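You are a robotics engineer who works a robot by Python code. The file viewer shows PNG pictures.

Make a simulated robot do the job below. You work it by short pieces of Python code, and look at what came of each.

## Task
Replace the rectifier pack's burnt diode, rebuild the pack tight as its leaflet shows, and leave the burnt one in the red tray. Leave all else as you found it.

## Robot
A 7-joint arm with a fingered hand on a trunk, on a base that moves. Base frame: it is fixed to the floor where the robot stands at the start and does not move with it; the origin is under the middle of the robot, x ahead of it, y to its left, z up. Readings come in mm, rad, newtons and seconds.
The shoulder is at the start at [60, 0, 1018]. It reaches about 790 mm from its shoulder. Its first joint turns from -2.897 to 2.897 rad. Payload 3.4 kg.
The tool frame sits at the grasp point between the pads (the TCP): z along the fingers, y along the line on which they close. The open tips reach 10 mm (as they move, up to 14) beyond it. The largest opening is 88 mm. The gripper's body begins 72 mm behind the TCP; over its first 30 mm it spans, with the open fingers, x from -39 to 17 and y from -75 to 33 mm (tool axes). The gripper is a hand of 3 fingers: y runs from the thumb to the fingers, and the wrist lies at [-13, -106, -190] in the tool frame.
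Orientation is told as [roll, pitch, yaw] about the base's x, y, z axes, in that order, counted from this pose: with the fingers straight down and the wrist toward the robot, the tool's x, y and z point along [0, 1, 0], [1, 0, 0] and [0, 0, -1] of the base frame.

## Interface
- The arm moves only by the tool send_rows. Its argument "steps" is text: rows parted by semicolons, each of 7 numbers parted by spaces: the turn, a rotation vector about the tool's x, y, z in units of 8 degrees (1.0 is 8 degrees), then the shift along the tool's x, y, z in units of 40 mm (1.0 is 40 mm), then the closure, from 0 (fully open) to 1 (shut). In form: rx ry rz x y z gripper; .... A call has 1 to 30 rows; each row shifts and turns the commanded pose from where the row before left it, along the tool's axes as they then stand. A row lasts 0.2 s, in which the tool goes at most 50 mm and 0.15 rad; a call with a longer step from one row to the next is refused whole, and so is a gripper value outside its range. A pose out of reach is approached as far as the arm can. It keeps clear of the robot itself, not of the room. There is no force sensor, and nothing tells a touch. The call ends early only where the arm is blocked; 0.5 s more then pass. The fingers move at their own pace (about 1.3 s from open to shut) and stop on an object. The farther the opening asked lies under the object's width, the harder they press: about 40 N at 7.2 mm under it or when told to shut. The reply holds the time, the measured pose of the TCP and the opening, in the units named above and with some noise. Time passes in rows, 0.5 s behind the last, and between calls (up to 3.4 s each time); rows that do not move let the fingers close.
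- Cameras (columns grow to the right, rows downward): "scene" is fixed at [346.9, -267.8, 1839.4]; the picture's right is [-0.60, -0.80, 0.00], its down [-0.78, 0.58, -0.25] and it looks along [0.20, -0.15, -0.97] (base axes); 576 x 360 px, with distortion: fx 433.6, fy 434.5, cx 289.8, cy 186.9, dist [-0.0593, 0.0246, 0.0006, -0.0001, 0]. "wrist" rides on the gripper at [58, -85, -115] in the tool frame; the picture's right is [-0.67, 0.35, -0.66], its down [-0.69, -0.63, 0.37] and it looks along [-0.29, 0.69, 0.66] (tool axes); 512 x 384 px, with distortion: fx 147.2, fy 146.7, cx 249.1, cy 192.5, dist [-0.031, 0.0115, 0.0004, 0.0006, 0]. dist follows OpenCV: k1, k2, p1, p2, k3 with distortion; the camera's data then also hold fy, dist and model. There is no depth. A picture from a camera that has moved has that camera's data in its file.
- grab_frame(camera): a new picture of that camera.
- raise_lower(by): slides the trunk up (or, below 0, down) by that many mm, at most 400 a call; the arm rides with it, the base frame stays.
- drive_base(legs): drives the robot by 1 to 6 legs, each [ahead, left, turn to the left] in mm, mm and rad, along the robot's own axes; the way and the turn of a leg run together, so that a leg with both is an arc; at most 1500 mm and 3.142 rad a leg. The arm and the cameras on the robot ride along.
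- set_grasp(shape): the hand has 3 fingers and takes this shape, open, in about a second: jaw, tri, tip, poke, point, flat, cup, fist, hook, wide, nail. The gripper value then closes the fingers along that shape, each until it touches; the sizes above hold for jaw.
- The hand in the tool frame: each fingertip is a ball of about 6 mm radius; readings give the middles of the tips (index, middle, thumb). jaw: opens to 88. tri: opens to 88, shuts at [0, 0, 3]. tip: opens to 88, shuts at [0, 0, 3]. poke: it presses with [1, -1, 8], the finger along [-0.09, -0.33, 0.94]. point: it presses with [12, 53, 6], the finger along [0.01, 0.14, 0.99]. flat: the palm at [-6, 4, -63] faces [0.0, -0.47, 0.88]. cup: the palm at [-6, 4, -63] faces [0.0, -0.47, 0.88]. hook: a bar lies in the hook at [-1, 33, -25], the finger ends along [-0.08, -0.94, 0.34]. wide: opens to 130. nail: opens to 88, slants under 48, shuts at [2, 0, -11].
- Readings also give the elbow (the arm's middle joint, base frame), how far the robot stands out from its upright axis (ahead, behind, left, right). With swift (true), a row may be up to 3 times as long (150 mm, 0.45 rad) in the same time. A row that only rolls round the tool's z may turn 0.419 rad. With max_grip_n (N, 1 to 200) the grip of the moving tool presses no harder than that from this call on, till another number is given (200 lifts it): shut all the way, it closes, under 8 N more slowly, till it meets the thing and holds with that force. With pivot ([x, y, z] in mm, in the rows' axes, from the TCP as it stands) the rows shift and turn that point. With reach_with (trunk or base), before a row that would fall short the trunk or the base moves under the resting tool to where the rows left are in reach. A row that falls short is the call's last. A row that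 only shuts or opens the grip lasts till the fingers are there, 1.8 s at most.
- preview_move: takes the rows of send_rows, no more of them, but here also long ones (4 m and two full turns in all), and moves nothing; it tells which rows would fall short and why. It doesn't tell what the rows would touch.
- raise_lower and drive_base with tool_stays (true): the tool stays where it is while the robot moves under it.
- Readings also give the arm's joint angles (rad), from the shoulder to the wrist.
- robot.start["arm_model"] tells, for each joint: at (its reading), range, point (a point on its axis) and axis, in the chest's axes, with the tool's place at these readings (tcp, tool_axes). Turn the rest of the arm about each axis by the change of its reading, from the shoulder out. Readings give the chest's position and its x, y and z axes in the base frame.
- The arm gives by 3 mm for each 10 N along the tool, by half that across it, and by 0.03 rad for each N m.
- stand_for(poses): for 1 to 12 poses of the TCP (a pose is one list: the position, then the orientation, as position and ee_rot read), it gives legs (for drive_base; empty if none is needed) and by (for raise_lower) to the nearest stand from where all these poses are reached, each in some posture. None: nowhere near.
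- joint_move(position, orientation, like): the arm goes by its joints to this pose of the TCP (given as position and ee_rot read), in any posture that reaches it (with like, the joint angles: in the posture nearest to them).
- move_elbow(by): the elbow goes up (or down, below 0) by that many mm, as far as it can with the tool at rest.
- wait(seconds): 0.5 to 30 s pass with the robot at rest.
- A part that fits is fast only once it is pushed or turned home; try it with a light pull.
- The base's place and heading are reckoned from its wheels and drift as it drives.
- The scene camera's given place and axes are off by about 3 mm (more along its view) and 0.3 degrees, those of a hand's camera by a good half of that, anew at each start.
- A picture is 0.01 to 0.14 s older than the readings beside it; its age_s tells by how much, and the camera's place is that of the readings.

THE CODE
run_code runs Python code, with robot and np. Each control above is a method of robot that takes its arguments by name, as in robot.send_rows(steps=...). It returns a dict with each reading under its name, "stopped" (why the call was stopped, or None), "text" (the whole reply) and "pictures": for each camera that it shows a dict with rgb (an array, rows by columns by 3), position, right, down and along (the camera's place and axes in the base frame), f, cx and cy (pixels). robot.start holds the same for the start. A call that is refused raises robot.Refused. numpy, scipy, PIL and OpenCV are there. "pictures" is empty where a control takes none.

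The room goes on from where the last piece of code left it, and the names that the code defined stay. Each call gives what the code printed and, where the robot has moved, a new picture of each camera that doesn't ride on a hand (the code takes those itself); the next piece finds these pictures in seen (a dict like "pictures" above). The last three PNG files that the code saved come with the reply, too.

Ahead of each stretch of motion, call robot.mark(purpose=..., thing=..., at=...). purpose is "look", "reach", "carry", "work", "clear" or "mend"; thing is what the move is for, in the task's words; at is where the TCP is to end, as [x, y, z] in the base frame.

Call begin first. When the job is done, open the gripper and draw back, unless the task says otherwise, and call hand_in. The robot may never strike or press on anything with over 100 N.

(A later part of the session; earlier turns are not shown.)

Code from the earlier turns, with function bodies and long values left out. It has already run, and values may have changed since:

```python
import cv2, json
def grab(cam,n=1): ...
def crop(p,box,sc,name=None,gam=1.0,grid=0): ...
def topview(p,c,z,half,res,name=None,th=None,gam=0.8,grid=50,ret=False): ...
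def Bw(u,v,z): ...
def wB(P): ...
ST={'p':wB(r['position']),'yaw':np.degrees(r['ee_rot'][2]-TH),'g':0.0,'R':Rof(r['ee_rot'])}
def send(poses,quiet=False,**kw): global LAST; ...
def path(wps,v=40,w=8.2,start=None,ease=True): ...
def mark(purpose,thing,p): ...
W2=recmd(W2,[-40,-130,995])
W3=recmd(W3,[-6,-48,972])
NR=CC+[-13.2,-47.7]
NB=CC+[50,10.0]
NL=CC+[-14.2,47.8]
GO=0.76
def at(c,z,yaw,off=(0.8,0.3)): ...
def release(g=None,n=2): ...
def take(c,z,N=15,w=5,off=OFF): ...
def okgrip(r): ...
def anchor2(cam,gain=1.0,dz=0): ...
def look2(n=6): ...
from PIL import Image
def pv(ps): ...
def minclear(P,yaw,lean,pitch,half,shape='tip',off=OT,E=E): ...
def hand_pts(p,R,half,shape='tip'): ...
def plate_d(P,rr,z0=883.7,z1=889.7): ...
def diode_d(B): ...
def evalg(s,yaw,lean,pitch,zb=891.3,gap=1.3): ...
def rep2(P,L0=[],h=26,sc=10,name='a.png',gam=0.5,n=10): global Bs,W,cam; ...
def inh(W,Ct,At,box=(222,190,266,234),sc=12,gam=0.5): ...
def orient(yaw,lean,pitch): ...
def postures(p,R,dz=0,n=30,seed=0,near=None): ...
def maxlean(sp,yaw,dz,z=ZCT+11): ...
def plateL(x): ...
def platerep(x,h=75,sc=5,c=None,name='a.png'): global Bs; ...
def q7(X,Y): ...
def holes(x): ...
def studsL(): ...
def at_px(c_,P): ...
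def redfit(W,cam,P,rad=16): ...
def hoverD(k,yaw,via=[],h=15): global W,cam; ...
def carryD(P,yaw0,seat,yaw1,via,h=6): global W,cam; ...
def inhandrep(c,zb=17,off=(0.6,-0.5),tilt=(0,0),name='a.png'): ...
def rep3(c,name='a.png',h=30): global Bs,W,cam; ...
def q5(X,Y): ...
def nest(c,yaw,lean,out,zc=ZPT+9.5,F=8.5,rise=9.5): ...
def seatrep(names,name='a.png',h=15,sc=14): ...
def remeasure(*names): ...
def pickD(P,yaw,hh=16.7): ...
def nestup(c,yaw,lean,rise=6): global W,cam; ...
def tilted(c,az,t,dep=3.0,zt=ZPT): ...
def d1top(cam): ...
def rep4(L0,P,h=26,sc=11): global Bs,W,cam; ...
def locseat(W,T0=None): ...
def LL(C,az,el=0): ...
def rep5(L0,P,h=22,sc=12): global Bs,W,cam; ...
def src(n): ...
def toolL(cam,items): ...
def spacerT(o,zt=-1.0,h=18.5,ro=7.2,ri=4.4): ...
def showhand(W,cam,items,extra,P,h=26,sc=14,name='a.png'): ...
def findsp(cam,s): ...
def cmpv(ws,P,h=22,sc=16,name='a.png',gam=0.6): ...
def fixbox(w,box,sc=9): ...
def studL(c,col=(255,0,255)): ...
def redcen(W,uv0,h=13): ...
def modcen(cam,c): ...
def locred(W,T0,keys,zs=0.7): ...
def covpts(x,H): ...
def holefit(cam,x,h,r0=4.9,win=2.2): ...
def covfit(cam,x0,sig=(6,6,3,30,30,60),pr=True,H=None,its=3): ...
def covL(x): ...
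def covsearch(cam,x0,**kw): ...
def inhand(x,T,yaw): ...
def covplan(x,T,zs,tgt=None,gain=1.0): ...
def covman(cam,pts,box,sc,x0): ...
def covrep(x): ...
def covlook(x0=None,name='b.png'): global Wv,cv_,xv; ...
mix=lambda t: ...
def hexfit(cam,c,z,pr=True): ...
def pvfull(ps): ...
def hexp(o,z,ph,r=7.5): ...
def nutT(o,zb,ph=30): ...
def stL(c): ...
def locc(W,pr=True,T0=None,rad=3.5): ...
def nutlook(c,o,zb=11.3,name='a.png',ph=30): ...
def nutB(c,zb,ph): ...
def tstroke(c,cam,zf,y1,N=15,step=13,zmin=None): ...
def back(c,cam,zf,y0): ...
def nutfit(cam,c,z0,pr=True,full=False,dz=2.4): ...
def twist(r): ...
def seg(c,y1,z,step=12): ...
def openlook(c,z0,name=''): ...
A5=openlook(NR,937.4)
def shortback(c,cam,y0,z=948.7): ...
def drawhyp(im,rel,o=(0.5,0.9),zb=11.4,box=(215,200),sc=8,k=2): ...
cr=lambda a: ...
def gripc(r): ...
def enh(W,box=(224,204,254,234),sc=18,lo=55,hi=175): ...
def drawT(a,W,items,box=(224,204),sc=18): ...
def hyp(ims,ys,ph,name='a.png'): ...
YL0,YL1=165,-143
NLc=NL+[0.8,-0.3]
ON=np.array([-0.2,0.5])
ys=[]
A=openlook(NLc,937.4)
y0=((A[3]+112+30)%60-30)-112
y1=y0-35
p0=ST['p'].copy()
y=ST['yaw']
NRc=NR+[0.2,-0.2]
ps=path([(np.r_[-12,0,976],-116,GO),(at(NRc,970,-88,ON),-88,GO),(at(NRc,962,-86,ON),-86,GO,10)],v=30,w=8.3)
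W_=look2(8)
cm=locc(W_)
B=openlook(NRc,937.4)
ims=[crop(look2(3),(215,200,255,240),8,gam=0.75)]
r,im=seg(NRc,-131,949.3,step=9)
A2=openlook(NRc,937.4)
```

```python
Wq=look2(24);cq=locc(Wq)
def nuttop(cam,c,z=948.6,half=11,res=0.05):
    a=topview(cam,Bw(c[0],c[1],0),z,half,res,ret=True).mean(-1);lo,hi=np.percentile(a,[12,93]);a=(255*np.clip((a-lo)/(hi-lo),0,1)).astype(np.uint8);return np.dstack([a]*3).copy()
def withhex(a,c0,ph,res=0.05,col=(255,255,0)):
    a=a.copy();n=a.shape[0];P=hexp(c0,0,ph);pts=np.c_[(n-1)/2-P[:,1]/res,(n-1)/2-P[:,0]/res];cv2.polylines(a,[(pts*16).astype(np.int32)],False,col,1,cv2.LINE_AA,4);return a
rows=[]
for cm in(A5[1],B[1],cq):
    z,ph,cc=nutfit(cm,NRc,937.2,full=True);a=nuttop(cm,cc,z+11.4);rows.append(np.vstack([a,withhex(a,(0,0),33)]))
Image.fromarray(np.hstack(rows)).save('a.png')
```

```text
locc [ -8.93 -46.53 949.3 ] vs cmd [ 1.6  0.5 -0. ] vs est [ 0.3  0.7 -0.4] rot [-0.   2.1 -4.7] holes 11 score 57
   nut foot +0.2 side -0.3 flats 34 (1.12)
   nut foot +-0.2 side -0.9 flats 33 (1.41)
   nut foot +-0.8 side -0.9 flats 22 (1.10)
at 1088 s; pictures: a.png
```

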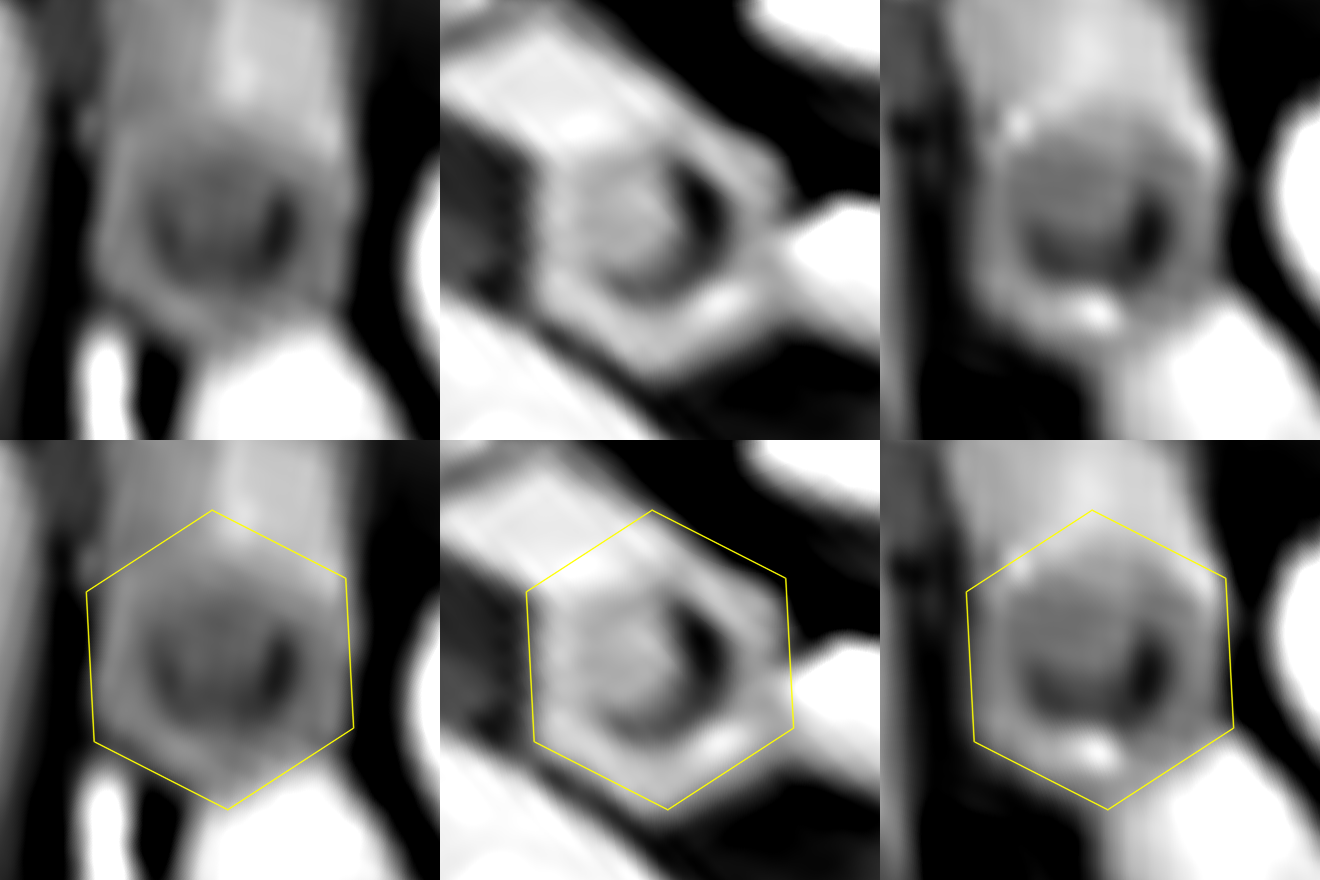

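```python
names=[k for k,v in globals().items() if isinstance(v,dict) and 'rgb' in v and k[0]=='W' and k[1:].isdigit() and int(k[1:])<16 and k[1]!='0']
for k in sorted(names,key=lambda s:int(s[1:])):
    v=globals()[k];print(k,np.round(v.get('cmd',[0]),1),v.get('yaw'),wB(v['position']).round())
```

```text
W1 [0] None [-484. -283. 1152.]
W2 [ -40. -130.  995.] None [ -93.  -42. 1110.]
W3 [ -6. -48. 972.] None [  65.   27. 1087.]
W4 [-10.  -47.6 949.3] -61.832567533418796 [   1.   55. 1064.]
W5 [0] -61.361994521795594 [   1.   53. 1064.]
W6 [0] -1.483798896187153 [ -87.   19. 1064.]
W7 [-10.3 -47.  965. ] -1.3825466754375952 [ -94.   13. 1080.]
W8 [-10.3 -47.  949. ] -38.75270380796829 [ -40.   52. 1064.]
W9 [-10.8 -47.  948.6] -42 [ -36.   53. 1064.]
W10 [-10.8 -47.  948.7] -12.0 [ -82.   27. 1064.]
W11 [-10.8 -47.  948.7] -12 [ -82.   28. 1064.]
W12 [-10.8 -47.  966. ] -82.0 [  34.   46. 1081.]
W13 [-10.8 -47.  948.6] -82 [  33.   46. 1064.]
W14 [-10.8 -47.  948.8] -22.0 [ -69.   38. 1064.]
W15 [-10.8 -47.  949.1] 68.0 [ -96. -105. 1065.]
at 1088 s; pictures: none, as the robot has not moved
```

```python
rows=[]
for w in(W2,W3):
    T0=w.get('cmd');cm=locc(w,T0=T0,rad=5);row=[]
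    for c_ in(NR,NB,NL):
        try:
            z,ph,cc=nutfit(cm,c_,937.4,full=True);row.append(nuttop(cm,cc,z+11.4,half=13,res=0.07))
        except Exception as e: print(e);row.append(np.zeros((371,371,3),np.uint8))
    rows.append(np.hstack(row))
Image.fromarray(np.vstack(rows)).save('a.png')
```

```text
locc [ -39.7  -129.15  996.09] vs cmd [0.3 0.9 1.1] vs est [0.3 0.9 1.1] rot [-1.4  2.   1. ] holes 12 score 68
   nut foot +0.8 side -0.3 flats 3 (1.24)
   nut foot +0.4 side 0.0 flats 50 (1.19)
   nut foot +0.6 side 0.3 flats 54 (1.69)
  locc [ -6.   -47.8  972.12] vs cmd [0.  0.2 0.1] vs est [0.  0.2 0.1] rot [-1.6  0.8 -2. ] holes 12 score 59
   nut foot +-0.4 side -0.6 flats 34 (1.11)
   nut foot +-2.4 side -0.6 flats 5 (1.22)
   nut foot +-1.6 side 0.3 flats 0 (1.54)
at 1088 s; pictures: a.png
```

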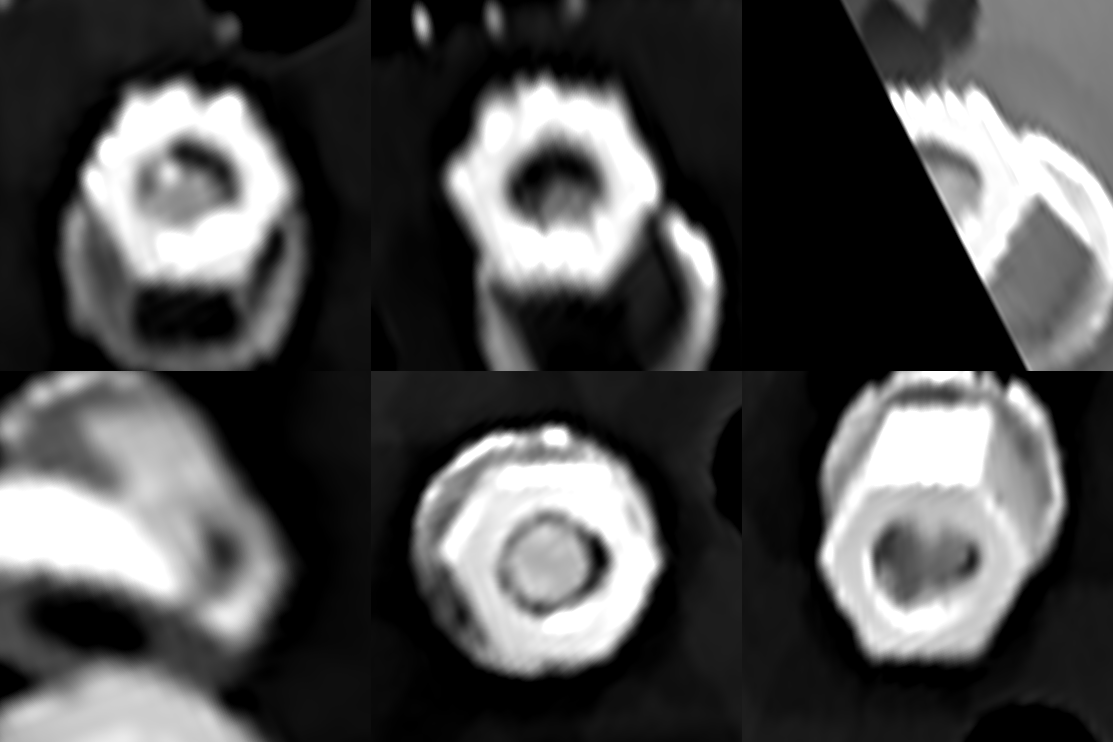

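```python
anchor2(cq,0.7);p0=ST['p'].copy();y=ST['yaw']
end=np.array([-45,-175,1050.])
mark('clear','rectifier pack',end)
ps=[(p0+[0,0,6],y,GO),(p0+[0,0,18],y+1,GO)]
ps+=path([(p0+[-3,-12,52],y+16,0.6),(np.r_[-28,-120,1040],-75,0.2),(end,-40,0.0)],v=36,w=8.3,start=ps[-1])
print(len(ps),pvfull(ps));assert pv(ps).startswith('every')
r=send(ps);print(r['text'][:400])
Sx=grab('scene',8);We_=look2(8)
S0=robot.start['pictures']['scene']
Image.fromarray(np.vstack([crop(S0,(0,0,576,360),2),crop(Sx,(0,0,576,360),2)])).save('a.png')
crop(We_,(0,0,512,384),2.4 if False else 2,'b.png',gam=0.75);
crop(Sx,(170,90,400,300),5,'c.png',gam=0.85);
```

```text
14 every row is in reach
fingertips at the last pose, as now bent (base frame): [[372.0, -539.0, 1047.0], [360.0, -546.0, 1046.0], [347.0, -514.0, 1048.0]]
t 1091.4 TCP [ -42.17 -175.33 1050.1 ] cmd [ -45. -175. 1050.] yaw -39.8 cmd -40.0 tilt [0.003, 0.002] w 86.9 q [2.117, 0.75, 2.133, 2.065, -1.147, 1.157, 1.009] trunk [-490.0, 100.0] 
t: 1091.4
position: [359.1, -528.1, 1050.1]
ee_rot: [0.003, 0.002, -1.028]
width: 86.9
shape: tri
fingertips: [[6.6, 47.5, 3.1], [-6.5, 49.6, 3.4], [0.4, -49.3, 0.4]]
joint angles: [2.117, 0.75, 2.133, 2.065, -1.147, 1.157, 1.009]
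elbow: [-11.9, -379.6, 1219.7]
joints allow a turn about the tool's z of: [2.269, -2.443]
trunk travel left (down, up): [-490.0, 100.0]
robot x, y, heading: [34.2, -229.
at 1091 s; pictures: scene, a.png, b.png, c.png
```

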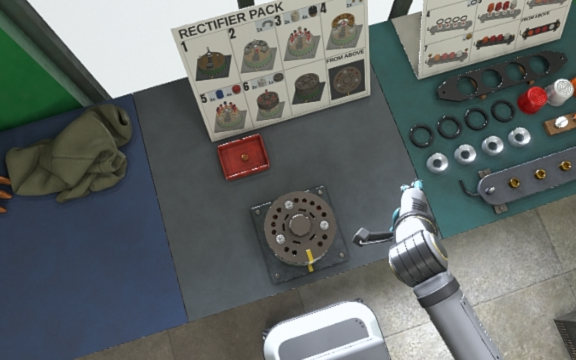

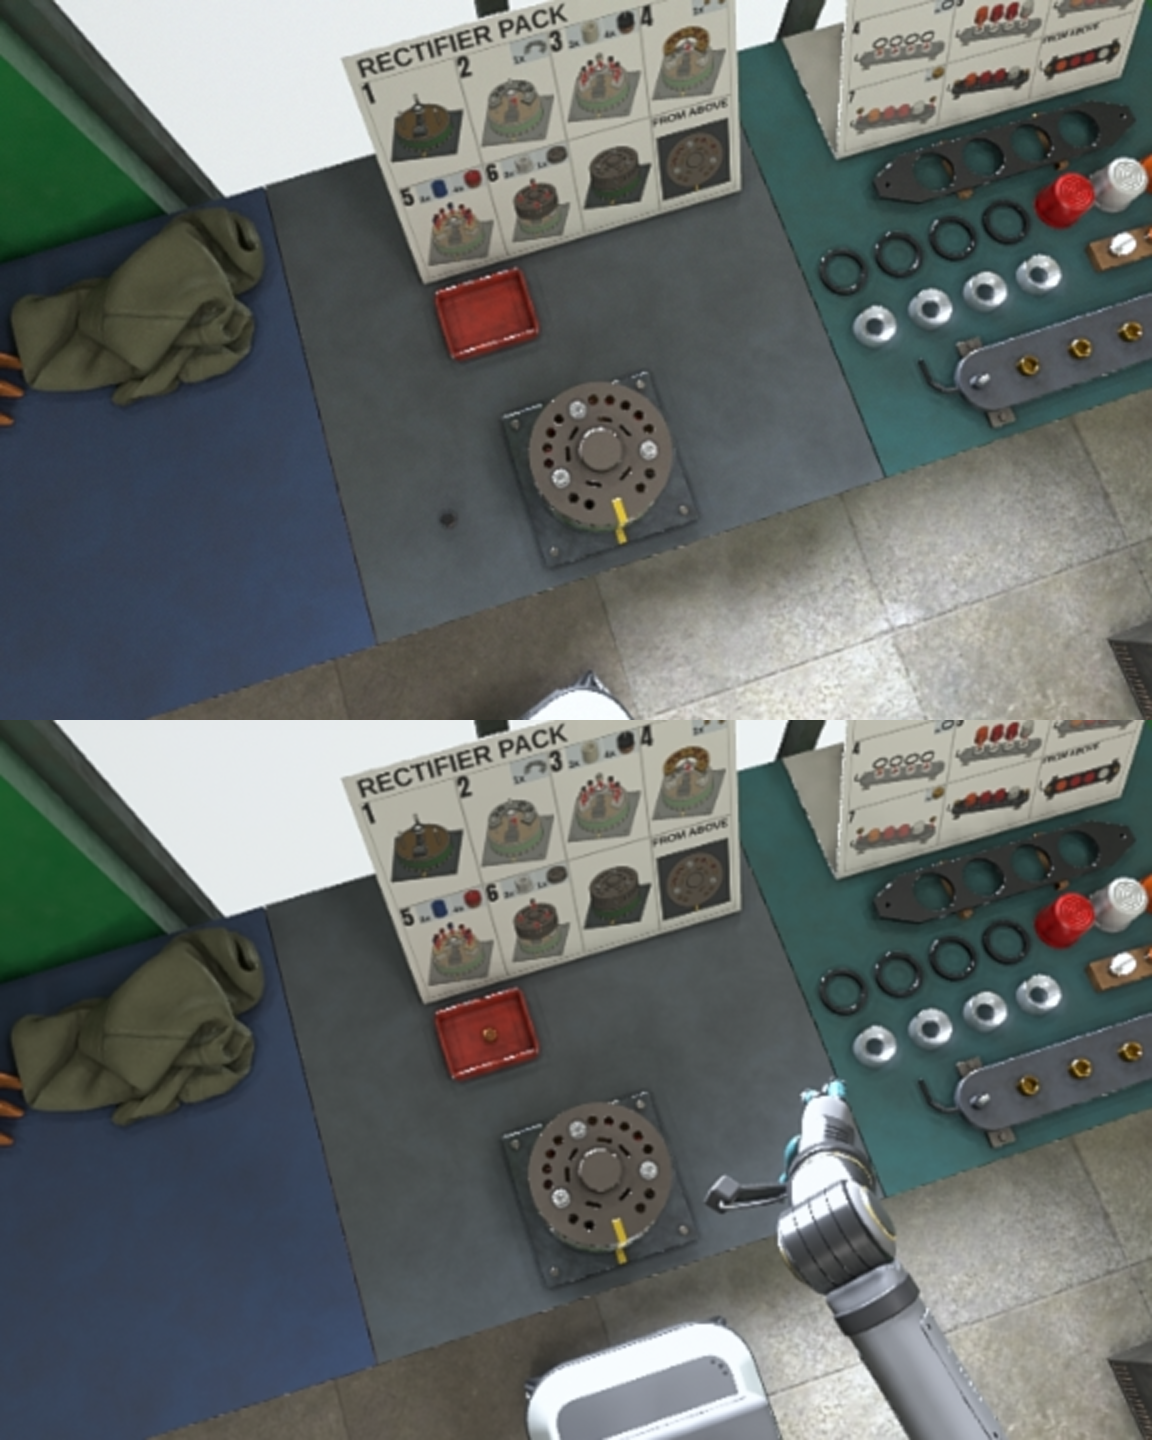

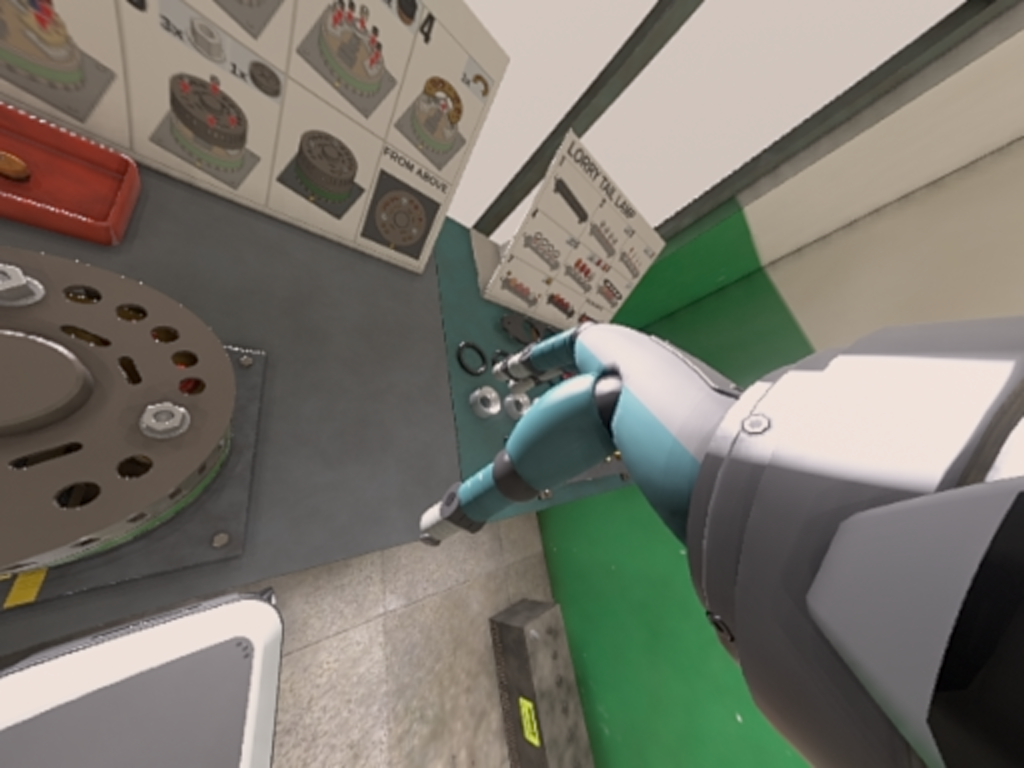

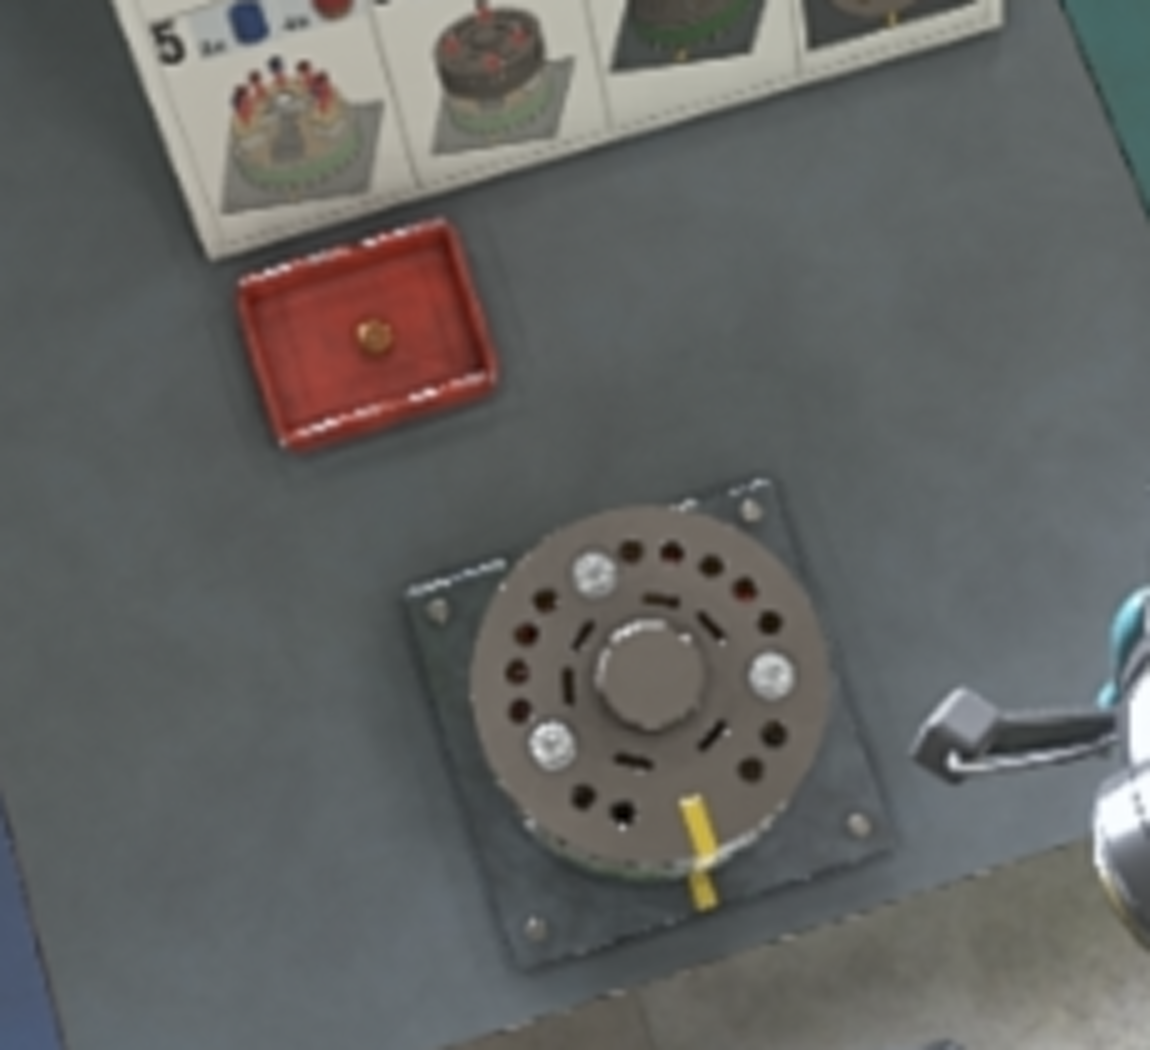

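Request:
hand_in()

```text
Handed in.
```

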